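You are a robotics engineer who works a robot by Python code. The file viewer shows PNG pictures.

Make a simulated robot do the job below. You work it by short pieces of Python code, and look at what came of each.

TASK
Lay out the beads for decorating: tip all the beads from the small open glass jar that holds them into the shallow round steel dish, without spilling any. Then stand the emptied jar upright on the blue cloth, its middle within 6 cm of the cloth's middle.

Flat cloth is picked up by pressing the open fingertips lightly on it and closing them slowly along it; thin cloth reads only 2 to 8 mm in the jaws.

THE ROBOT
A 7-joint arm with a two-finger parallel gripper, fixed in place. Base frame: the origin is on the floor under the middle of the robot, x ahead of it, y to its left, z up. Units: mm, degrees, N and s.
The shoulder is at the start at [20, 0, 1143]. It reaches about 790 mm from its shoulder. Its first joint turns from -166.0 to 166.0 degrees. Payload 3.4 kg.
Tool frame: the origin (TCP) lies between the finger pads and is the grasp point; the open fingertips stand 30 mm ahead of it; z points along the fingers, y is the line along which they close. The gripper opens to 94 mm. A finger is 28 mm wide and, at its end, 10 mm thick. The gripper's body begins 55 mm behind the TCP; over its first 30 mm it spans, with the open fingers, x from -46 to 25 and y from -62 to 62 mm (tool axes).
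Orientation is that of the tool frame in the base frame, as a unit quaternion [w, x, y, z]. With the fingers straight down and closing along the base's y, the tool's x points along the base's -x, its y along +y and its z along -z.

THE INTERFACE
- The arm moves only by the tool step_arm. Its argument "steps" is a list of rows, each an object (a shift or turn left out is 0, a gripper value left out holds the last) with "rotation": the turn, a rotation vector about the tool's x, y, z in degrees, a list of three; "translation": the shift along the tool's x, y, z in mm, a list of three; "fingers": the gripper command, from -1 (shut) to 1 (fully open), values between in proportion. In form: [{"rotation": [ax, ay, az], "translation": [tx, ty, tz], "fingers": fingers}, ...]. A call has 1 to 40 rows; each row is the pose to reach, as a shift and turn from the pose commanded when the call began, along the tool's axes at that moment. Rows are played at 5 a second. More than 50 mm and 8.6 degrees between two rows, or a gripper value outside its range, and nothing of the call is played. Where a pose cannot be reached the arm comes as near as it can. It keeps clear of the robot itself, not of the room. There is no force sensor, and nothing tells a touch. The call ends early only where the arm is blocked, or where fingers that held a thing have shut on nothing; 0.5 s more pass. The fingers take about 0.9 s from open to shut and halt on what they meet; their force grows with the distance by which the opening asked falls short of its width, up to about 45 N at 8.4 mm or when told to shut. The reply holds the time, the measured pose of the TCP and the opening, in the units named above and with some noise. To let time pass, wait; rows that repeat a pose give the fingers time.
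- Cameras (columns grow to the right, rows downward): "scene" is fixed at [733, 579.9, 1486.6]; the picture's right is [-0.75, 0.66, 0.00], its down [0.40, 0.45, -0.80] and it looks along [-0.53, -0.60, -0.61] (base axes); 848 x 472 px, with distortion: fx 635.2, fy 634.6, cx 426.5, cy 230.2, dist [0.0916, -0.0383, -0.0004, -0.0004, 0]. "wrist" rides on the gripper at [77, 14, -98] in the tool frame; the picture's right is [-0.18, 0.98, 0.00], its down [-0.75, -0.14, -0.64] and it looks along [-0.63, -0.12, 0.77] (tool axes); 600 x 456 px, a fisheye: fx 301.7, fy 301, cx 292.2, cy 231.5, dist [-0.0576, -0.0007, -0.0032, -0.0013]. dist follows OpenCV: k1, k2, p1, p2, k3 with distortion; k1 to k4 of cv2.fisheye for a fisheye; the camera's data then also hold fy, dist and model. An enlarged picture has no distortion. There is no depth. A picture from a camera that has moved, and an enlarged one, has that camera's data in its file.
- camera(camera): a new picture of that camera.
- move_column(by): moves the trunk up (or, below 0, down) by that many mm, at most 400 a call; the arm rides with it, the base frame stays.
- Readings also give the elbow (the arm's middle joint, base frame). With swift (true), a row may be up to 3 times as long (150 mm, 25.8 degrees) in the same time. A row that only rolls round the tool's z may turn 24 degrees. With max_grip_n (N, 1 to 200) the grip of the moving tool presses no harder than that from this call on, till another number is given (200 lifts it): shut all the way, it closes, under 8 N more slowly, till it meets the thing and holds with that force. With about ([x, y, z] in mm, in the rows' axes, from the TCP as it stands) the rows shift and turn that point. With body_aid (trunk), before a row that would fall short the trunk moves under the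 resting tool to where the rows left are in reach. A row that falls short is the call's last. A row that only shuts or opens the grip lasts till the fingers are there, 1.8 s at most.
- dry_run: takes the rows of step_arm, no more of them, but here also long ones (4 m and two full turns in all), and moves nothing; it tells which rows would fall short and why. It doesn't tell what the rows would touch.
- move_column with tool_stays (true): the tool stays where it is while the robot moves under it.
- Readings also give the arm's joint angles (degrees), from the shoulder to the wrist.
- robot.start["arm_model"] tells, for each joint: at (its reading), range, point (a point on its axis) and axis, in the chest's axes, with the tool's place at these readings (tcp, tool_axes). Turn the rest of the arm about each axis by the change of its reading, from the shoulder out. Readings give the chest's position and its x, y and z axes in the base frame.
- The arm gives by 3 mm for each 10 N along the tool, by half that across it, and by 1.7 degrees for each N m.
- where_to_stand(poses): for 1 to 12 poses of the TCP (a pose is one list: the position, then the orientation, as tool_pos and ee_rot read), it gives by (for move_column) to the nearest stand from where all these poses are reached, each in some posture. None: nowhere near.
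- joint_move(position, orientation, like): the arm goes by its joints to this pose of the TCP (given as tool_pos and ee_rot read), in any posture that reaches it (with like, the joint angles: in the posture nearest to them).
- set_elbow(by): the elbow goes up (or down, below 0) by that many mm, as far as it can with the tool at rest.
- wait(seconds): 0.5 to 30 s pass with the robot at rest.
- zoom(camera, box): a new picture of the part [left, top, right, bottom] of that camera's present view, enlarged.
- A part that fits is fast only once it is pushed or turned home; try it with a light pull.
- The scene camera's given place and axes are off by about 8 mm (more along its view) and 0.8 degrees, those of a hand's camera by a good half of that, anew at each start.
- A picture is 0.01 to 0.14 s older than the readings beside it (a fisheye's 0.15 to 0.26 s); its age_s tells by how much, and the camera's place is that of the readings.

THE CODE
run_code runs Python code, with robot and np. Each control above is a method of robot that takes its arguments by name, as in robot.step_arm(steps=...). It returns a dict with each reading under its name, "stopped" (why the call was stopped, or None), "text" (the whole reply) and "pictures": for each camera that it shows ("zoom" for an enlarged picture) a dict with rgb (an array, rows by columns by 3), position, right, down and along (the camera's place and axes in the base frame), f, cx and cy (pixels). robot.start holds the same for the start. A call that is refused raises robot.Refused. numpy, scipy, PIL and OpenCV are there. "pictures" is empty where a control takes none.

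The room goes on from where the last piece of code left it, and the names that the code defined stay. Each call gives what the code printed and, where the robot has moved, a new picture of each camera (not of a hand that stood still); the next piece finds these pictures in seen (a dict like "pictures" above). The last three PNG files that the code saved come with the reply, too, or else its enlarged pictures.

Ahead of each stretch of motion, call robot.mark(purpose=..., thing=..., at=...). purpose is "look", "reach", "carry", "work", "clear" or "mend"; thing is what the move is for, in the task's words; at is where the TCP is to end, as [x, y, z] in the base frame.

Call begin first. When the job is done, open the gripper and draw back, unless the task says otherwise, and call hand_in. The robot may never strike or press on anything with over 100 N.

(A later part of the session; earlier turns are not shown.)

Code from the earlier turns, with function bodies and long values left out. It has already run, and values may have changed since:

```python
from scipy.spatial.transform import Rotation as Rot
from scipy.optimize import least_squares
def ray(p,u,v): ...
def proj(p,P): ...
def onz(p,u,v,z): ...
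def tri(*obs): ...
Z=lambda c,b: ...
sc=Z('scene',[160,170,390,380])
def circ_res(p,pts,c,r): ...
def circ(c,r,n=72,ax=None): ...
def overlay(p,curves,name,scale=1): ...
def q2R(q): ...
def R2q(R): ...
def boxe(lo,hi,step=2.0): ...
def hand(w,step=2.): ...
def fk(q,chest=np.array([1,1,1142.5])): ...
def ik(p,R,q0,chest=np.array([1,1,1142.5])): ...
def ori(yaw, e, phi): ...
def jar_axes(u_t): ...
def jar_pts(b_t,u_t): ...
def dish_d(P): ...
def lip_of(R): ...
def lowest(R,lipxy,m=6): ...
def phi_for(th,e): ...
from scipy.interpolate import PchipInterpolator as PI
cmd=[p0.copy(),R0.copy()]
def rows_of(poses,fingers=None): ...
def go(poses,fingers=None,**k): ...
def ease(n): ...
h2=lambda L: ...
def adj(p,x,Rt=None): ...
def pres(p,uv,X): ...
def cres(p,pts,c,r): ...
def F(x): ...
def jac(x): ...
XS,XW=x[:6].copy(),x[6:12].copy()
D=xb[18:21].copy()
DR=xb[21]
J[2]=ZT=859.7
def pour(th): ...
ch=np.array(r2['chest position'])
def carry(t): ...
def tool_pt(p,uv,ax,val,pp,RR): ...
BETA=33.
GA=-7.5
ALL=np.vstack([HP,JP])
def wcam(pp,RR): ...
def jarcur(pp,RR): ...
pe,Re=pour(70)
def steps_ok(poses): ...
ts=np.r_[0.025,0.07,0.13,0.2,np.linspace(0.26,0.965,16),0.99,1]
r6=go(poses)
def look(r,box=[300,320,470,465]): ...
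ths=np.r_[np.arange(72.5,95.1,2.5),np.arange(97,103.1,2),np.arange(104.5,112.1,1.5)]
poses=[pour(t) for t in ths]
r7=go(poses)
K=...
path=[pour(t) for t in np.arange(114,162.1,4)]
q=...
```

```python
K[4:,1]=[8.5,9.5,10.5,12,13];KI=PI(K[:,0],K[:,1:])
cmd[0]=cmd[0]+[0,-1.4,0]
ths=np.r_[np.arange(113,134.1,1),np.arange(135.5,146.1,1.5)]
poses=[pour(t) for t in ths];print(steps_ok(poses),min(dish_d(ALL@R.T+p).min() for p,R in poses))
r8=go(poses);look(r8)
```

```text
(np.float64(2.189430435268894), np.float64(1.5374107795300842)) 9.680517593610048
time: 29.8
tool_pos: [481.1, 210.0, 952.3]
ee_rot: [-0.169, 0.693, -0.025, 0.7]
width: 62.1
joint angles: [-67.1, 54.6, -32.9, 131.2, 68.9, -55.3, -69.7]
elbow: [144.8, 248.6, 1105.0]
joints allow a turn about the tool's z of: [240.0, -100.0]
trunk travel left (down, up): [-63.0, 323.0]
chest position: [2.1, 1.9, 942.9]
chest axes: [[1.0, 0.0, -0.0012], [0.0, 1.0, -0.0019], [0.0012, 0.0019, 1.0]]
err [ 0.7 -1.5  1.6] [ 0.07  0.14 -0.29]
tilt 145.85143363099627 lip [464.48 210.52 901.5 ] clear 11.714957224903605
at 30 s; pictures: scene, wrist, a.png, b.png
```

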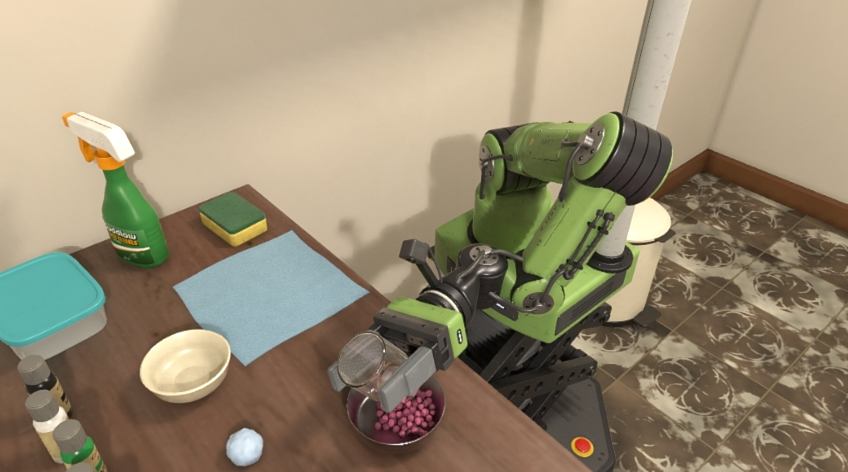

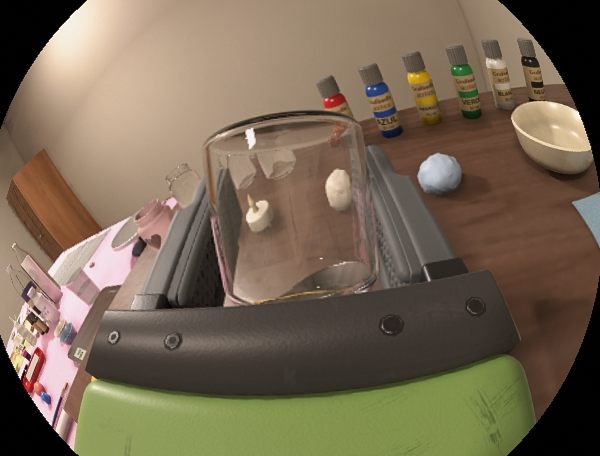

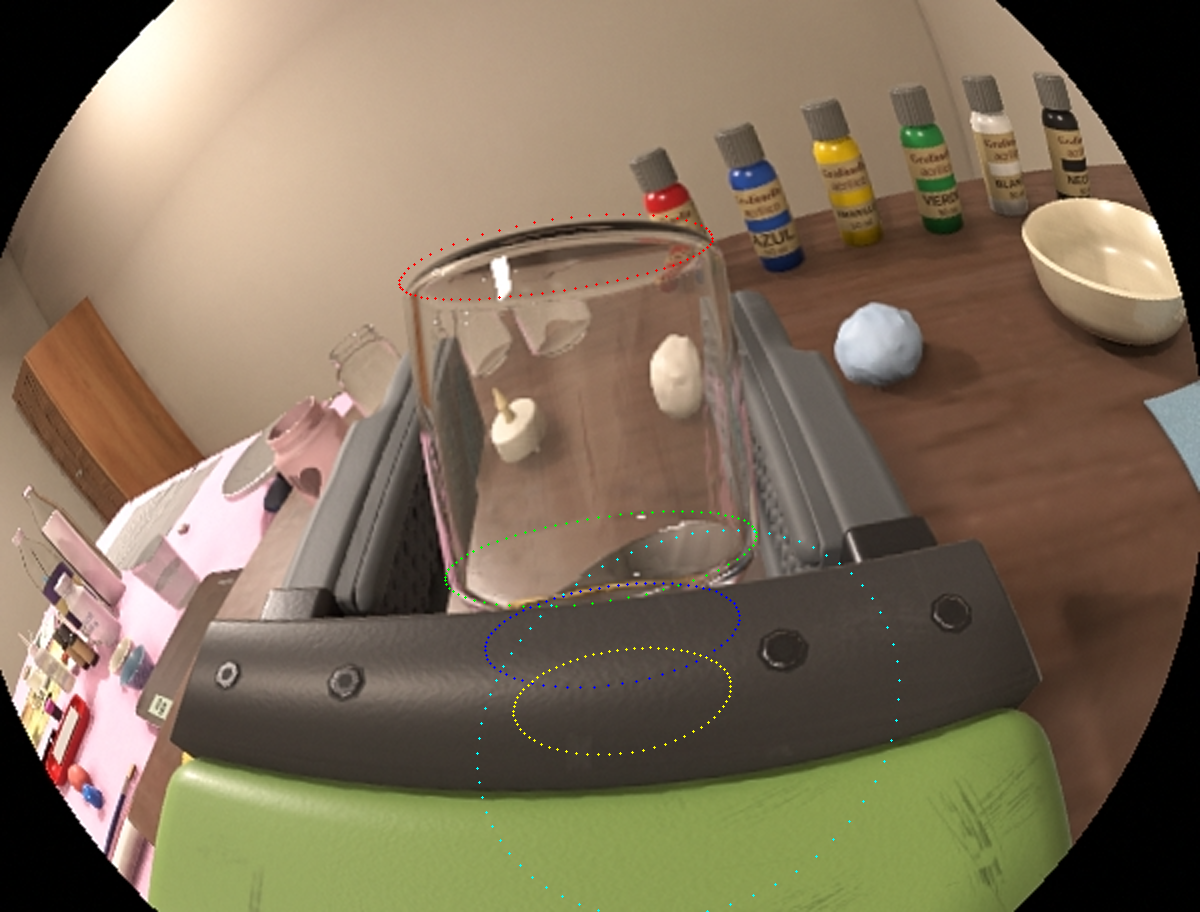

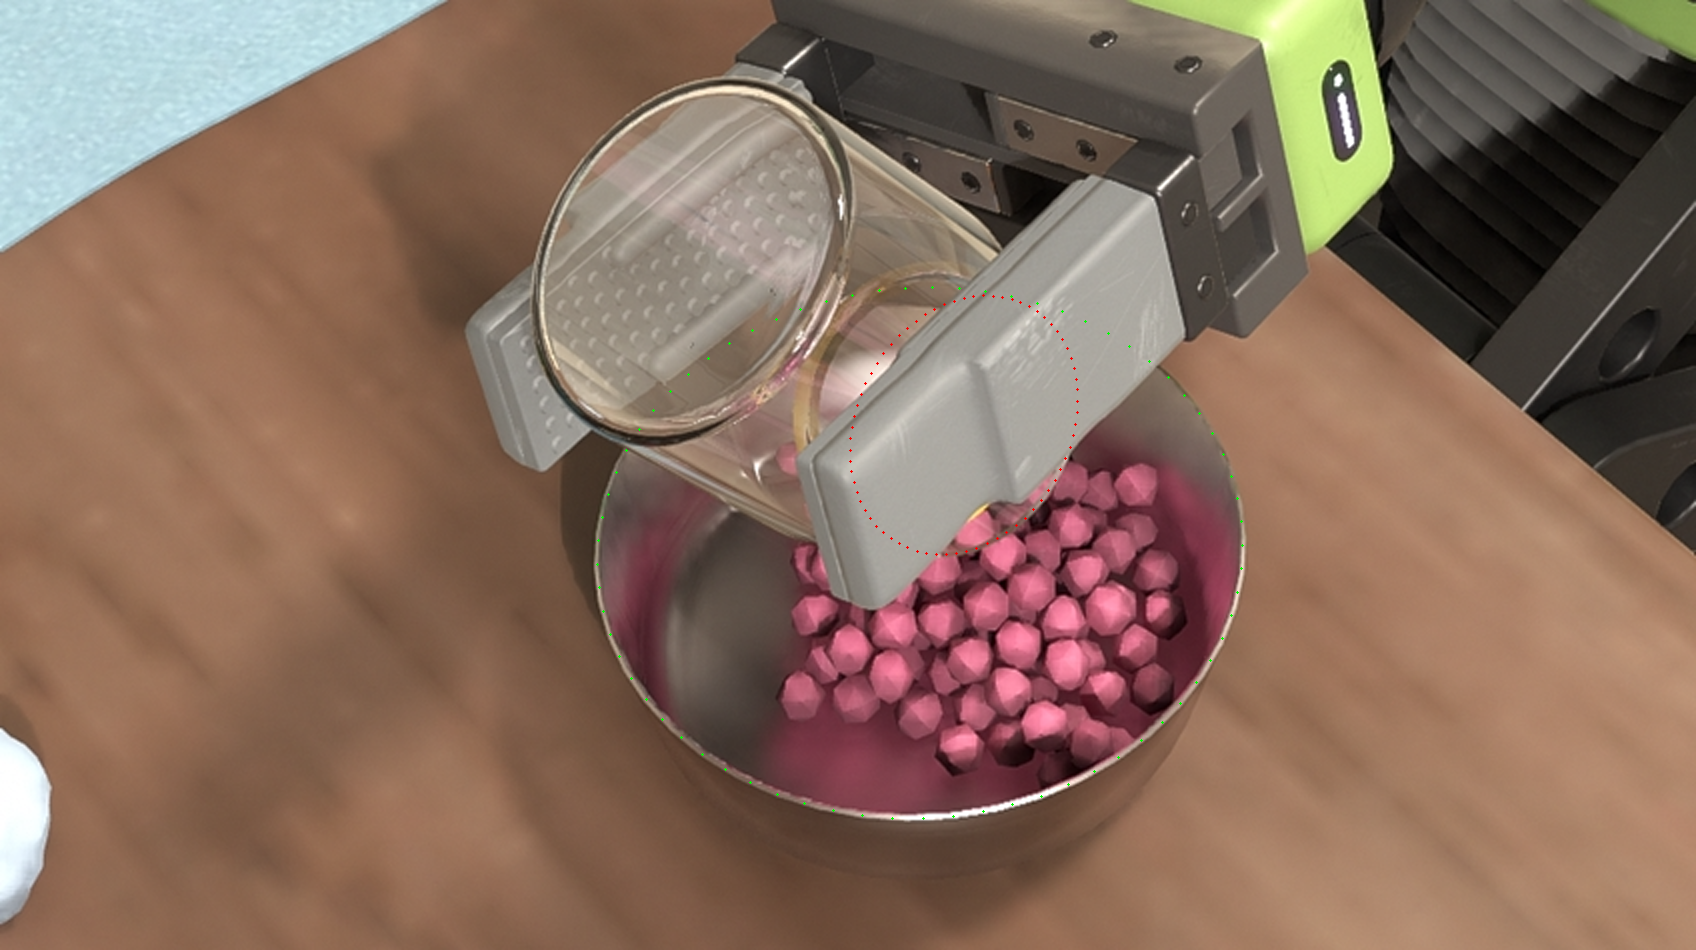

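```python
a=Z('wrist',[215,215,390,325]);b=Z('scene',[350,350,425,425]);c=Z('scene',[200,300,600,472])
```

```text
at 30 s; pictures: 053_zoom.png, 054_zoom.png, 055_zoom.png
```

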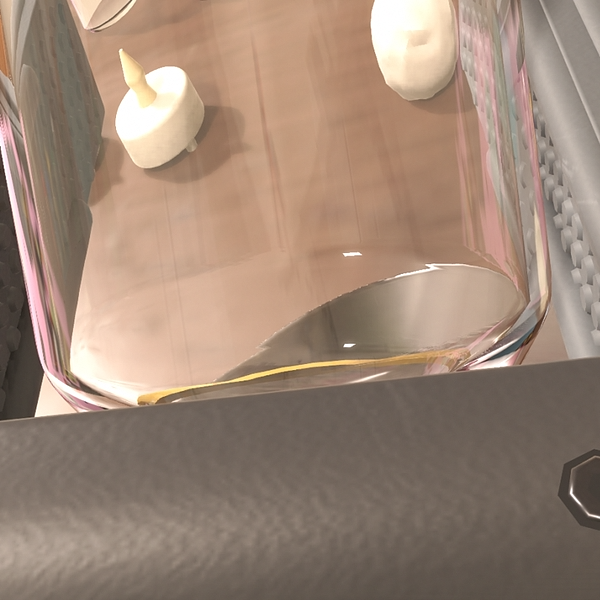

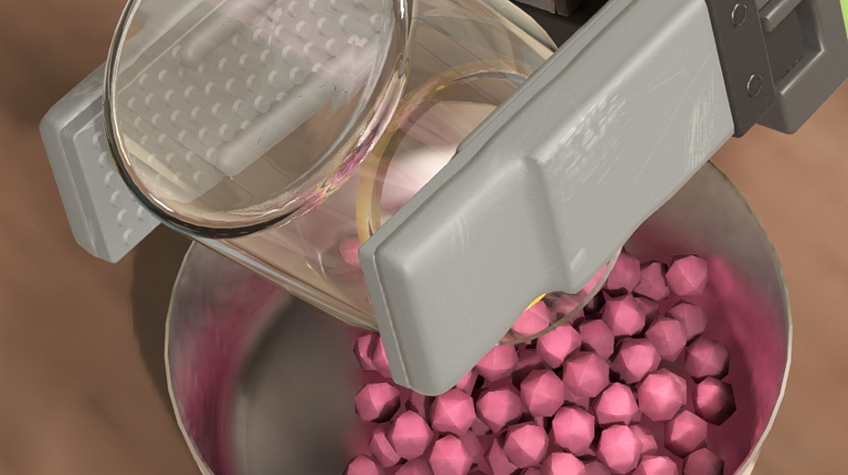

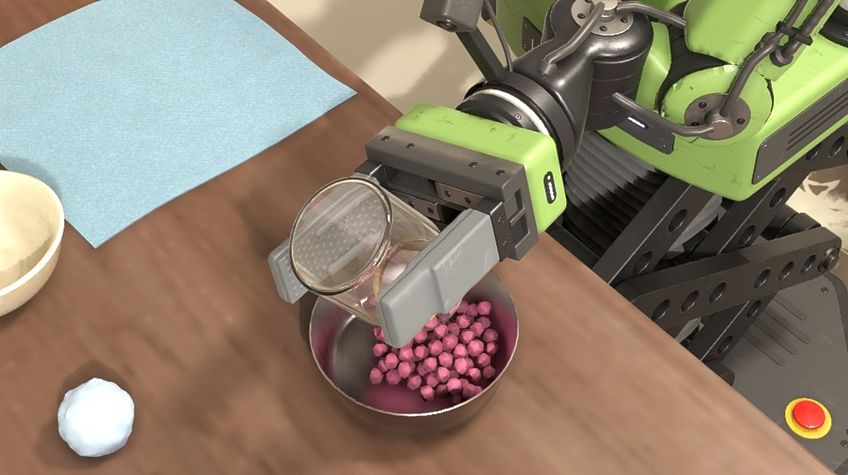

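```python
cs=np.array([onz(adj(sc,XS),*q,ZT+1.5) for q in [(459,136.5),(634,277),(357,441),(195,264)]]);CL=cs.mean(0);print(cs,CL)
Rp=ori(0,BETA,0);pp=np.r_[CL[:2]-GA*Rp[:2,2],895.4+1.5]
yw,e,o,z=KI(146);ph=phi_for(146,e)
BK=PI([0,.2,.45,.68,.84,.93,1],[np.r_[cmd[0],yw,e,ph],[493,203,953,10,20,146],[490,145,957,7,32,85],[473,35,950,3,33,25],np.r_[pp+[2,18,36],0.5,33,2],np.r_[pp+[0,0,16],0,33,0],np.r_[pp+[0,0,4],0,33,0]])
def back(t):
    v=BK(t);return v[:3],ori(*v[3:])
tt=np.linspace(0,1,400);PP=[back(t) for t in tt]
cost=np.r_[0,np.cumsum([np.hypot(np.linalg.norm(a[0]-b[0])/np.interp(t,[0,.7,.93,1],[30,28,9,4]),np.degrees(Rot.from_matrix(a[1].T@b[1]).magnitude())/np.interp(t,[0,.25,1],[2.5,8,8])) for a,b,t in zip(PP,PP[1:],tt)])]
n=int(np.ceil(cost[-1]));poses=[back(t) for t in np.interp(np.linspace(0,cost[-1],n+1)[1:],cost,tt)]
print(n,steps_ok(poses));print([round(float(dish_d(ALL@R.T+p).min())) for p,R in poses])
print(robot.dry_run(steps=rows_of(poses))['text'])
```

```text
[[ 356.19 -170.41  861.2 ]
 [ 351.81   26.06  861.2 ]
 [ 549.22   29.79  861.2 ]
 [ 553.96 -166.77  861.2 ]] [452.8  -70.33 861.2 ]
34 (np.float64(18.087587909567674), np.float64(7.623939517806722))
[14, 18, 22, 27, 30, 27, 24, 20, 17, 16, 15, 14, 15, 16, 18, 20, 24, 28, 34, 36, 37, 38, 39, 39, 39, 38, 37, 35, 33, 28, 19, 10, 3, -2]
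every row is in reach
at 30 s; pictures: scene, wrist
```

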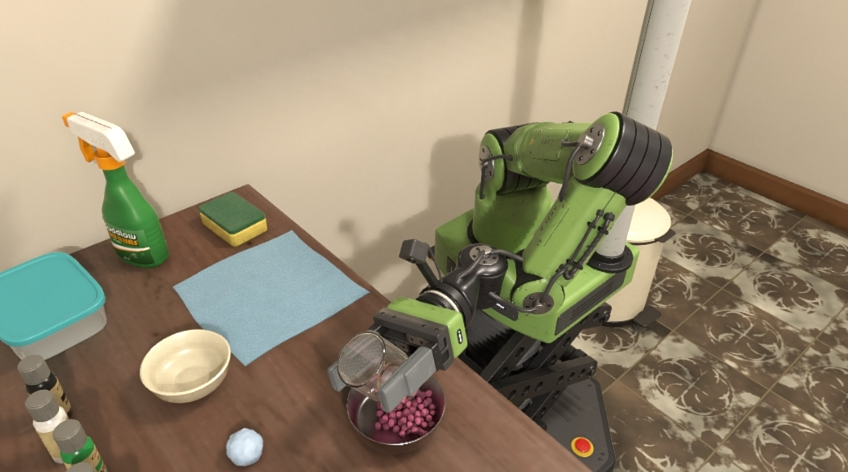

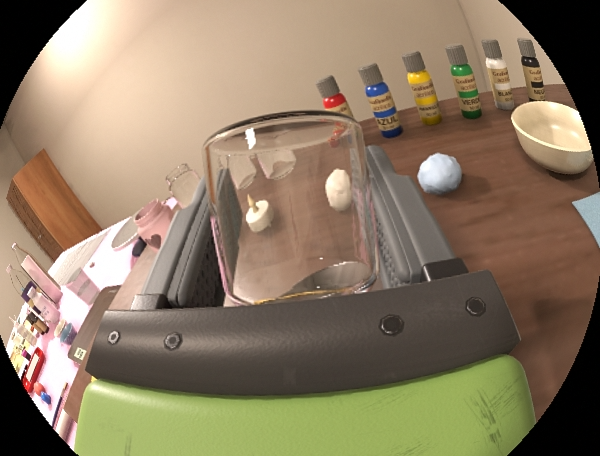

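```python
robot.mark(purpose='carry',thing='emptied jar onto the blue cloth',at=pp.round(0).tolist())
r9=go(poses)
a=Z('wrist',[170,70,420,220]);b=Z('scene',[165,190,385,370]);c=Z('scene',[320,340,480,465])
```

```text
time: 37.7
tool_pos: [460.0, -71.0, 901.9]
ee_rot: [0.479, 0.002, 0.878, 0.001]
width: 62.1
joint angles: [-0.3, 22.4, -28.2, 136.8, -32.5, -30.7, -23.1]
elbow: [169.9, -14.3, 1231.5]
joints allow a turn about the tool's z of: [190.0, -150.0]
trunk travel left (down, up): [-63.0, 323.0]
chest position: [2.1, 0.5, 943.2]
chest axes: [[1.0, 0.0, -0.0013], [0.0, 1.0, -0.0005], [0.0013, 0.0005, 1.0]]
err [ 0.9 -0.7  1. ] [ 0.21 -0.23 -0.15]
at 38 s; pictures: scene, wrist, 059_zoom.png, 060_zoom.png, 061_zoom.png
```

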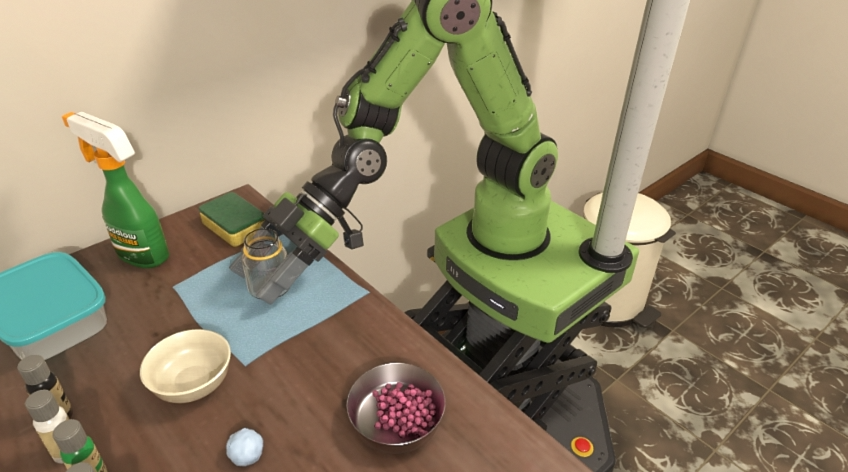

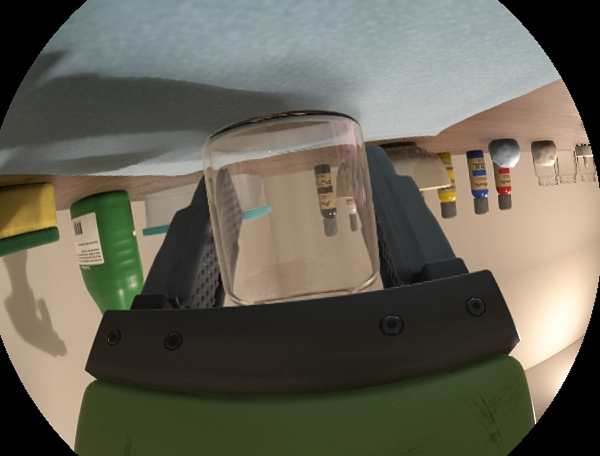

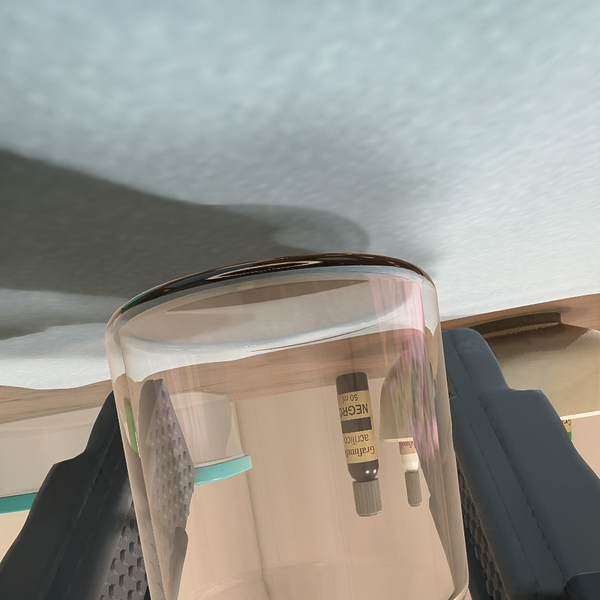

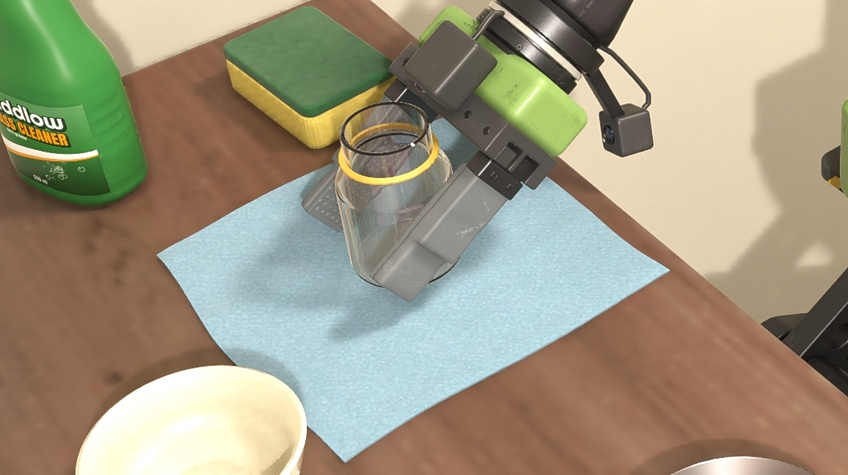

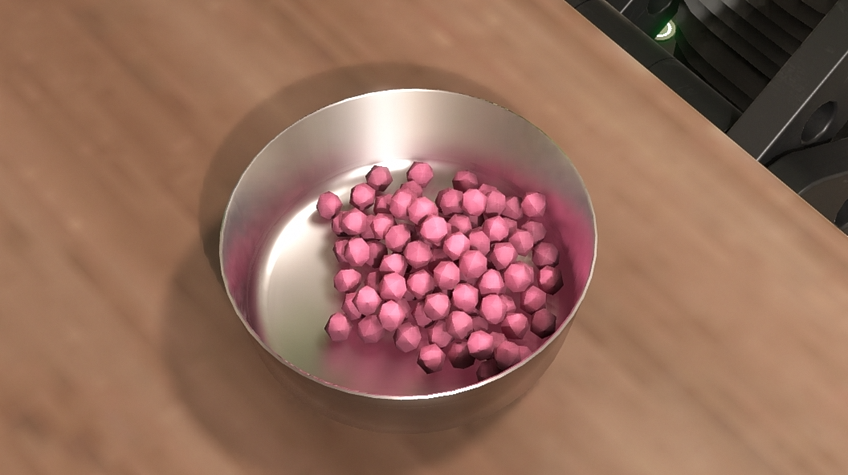

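```python
ps=cmd[0].copy()
r10=go([(ps+[0,0,-d],Rp) for d in (2.5,4.5,5.6)])
ps=cmd[0].copy();pr=np.array([375,-70,1020.])
robot.mark(purpose='clear',thing='emptied jar',at=pr.tolist())
poses=[(ps,Rp)]+[(ps+(pr-ps)*np.array([t**.85,t,t]),ori(0,33+17*t,0)) for t in ease(9)]
r11=go(poses,1)
a=Z('wrist',[200,10,380,170]);b=Z('scene',[165,190,385,370]);c=Z('scene',[200,280,640,472])
```

```text
time: 38.6
tool_pos: [460.3, -71.4, 895.8]
ee_rot: [0.479, 0.001, 0.878, 0.001]
width: 62.1
joint angles: [0.1, 23.5, -27.9, 137.0, -33.1, -31.9, -23.7]
elbow: [175.5, -14.7, 1224.9]
joints allow a turn about the tool's z of: [190.0, -150.0]
trunk travel left (down, up): [-63.0, 323.0]
chest position: [1.8, 0.5, 943.3]
chest axes: [[1.0, 0.0, -0.001], [0.0, 1.0, -0.0005], [0.001, 0.0005, 1.0]]
err [ 1.2 -1.1  0.5] [ 0.16 -0.23 -0.05]
time: 41.7
tool_pos: [375.2, -71.1, 1019.8]
ee_rot: [0.343, 0.001, 0.939, -0.001]
width: 94.1
joint angles: [-8.5, -8.5, -25.5, 125.7, -8.5, 23.1, -11.8]
elbow: [5.5, -16.3, 1268.1]
joints allow a turn about the tool's z of: [180.0, -160.0]
trunk travel left (down, up): [-63.0, 323.0]
chest position: [0.5, 0.9, 942.0]
chest axes: [[1.0, 0.0, -0.0007], [0.0, 1.0, -0.0005], [0.0007, 0.0005, 1.0]]
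err [ 0.2 -1.1 -0.2] [-0.07 -0.13 -0.15]
at 42 s; pictures: scene, wrist, 065_zoom.png, 066_zoom.png, 067_zoom.png
```

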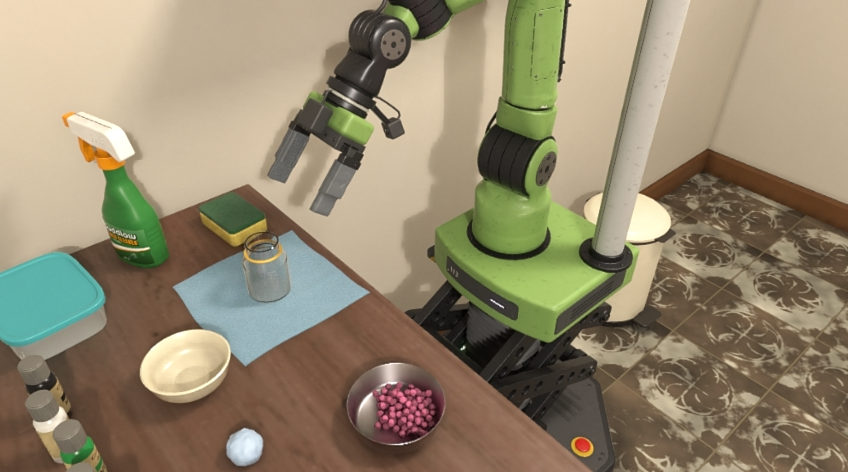

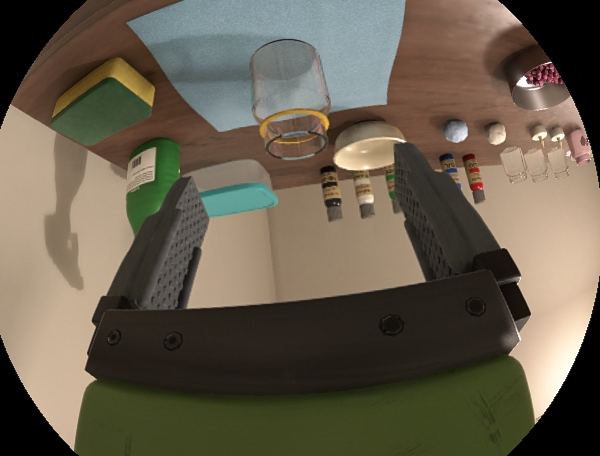

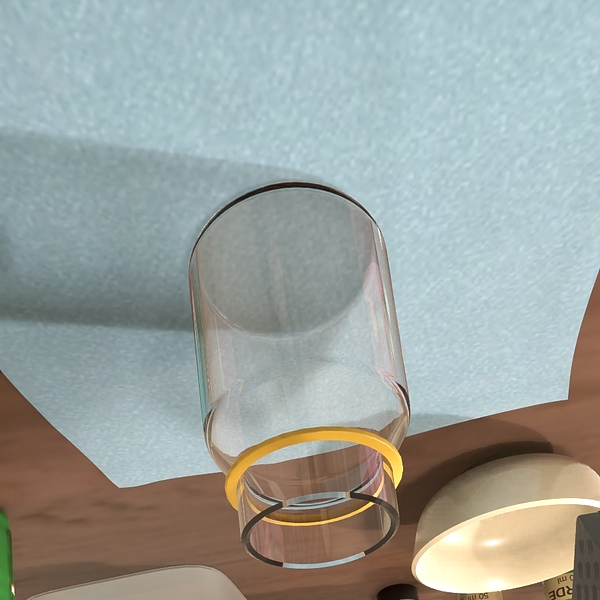

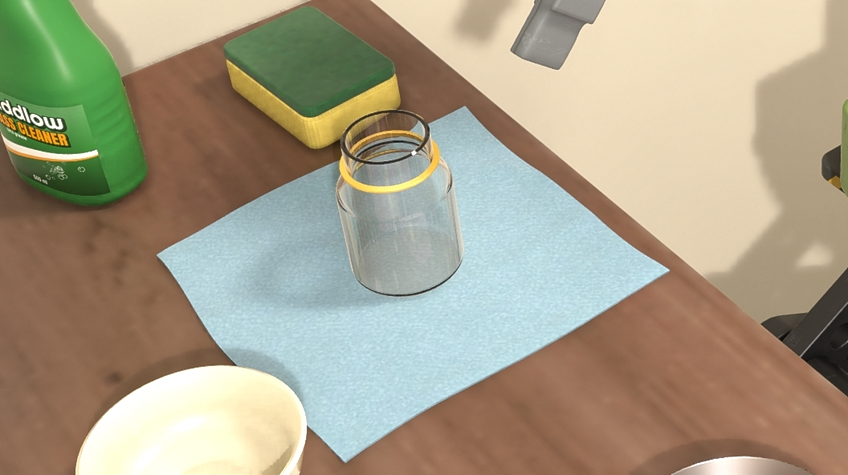

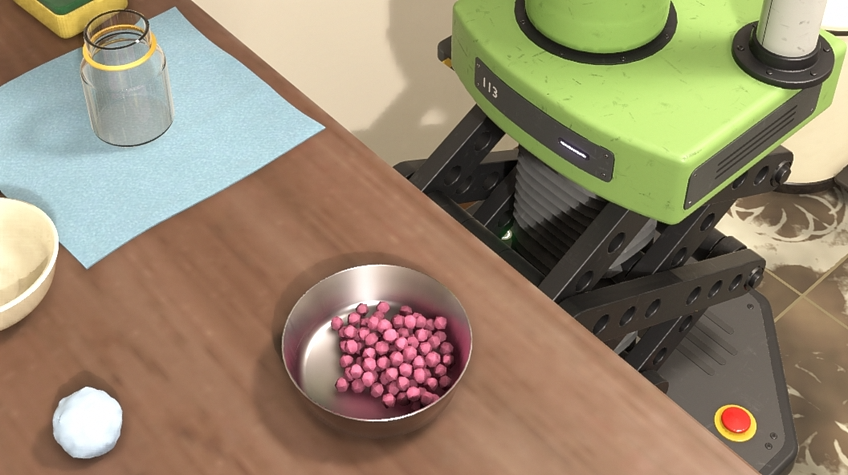

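```python
B=adj(b,XS)
cs2=np.array([onz(B,*q,ZT+1.5) for q in [(465,106),(669,270),(346,461),(157,256)]])
rb=least_squares(lambda x:circ_res(B,[(353,275),(372,290),(400,295),(430,289),(452,275),(463,255)],np.array([x[0],x[1],ZT+2.5]),x[2]),[450,-70,29])
print(cs2.mean(0),rb.x,'offset',np.linalg.norm(rb.x[:2]-cs2.mean(0)[:2]))
a=Z('wrist',[440,20,590,150])
```

```text
[452.84 -70.35 861.2 ] [452.78 -75.26  30.06] offset 4.908620647352374
at 42 s; pictures: 069_zoom.png
```

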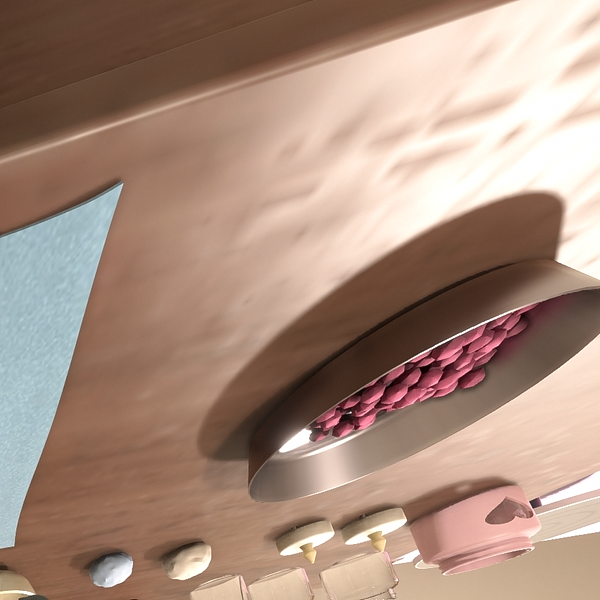

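Request:
hand_in()

```text
Handed in.
```

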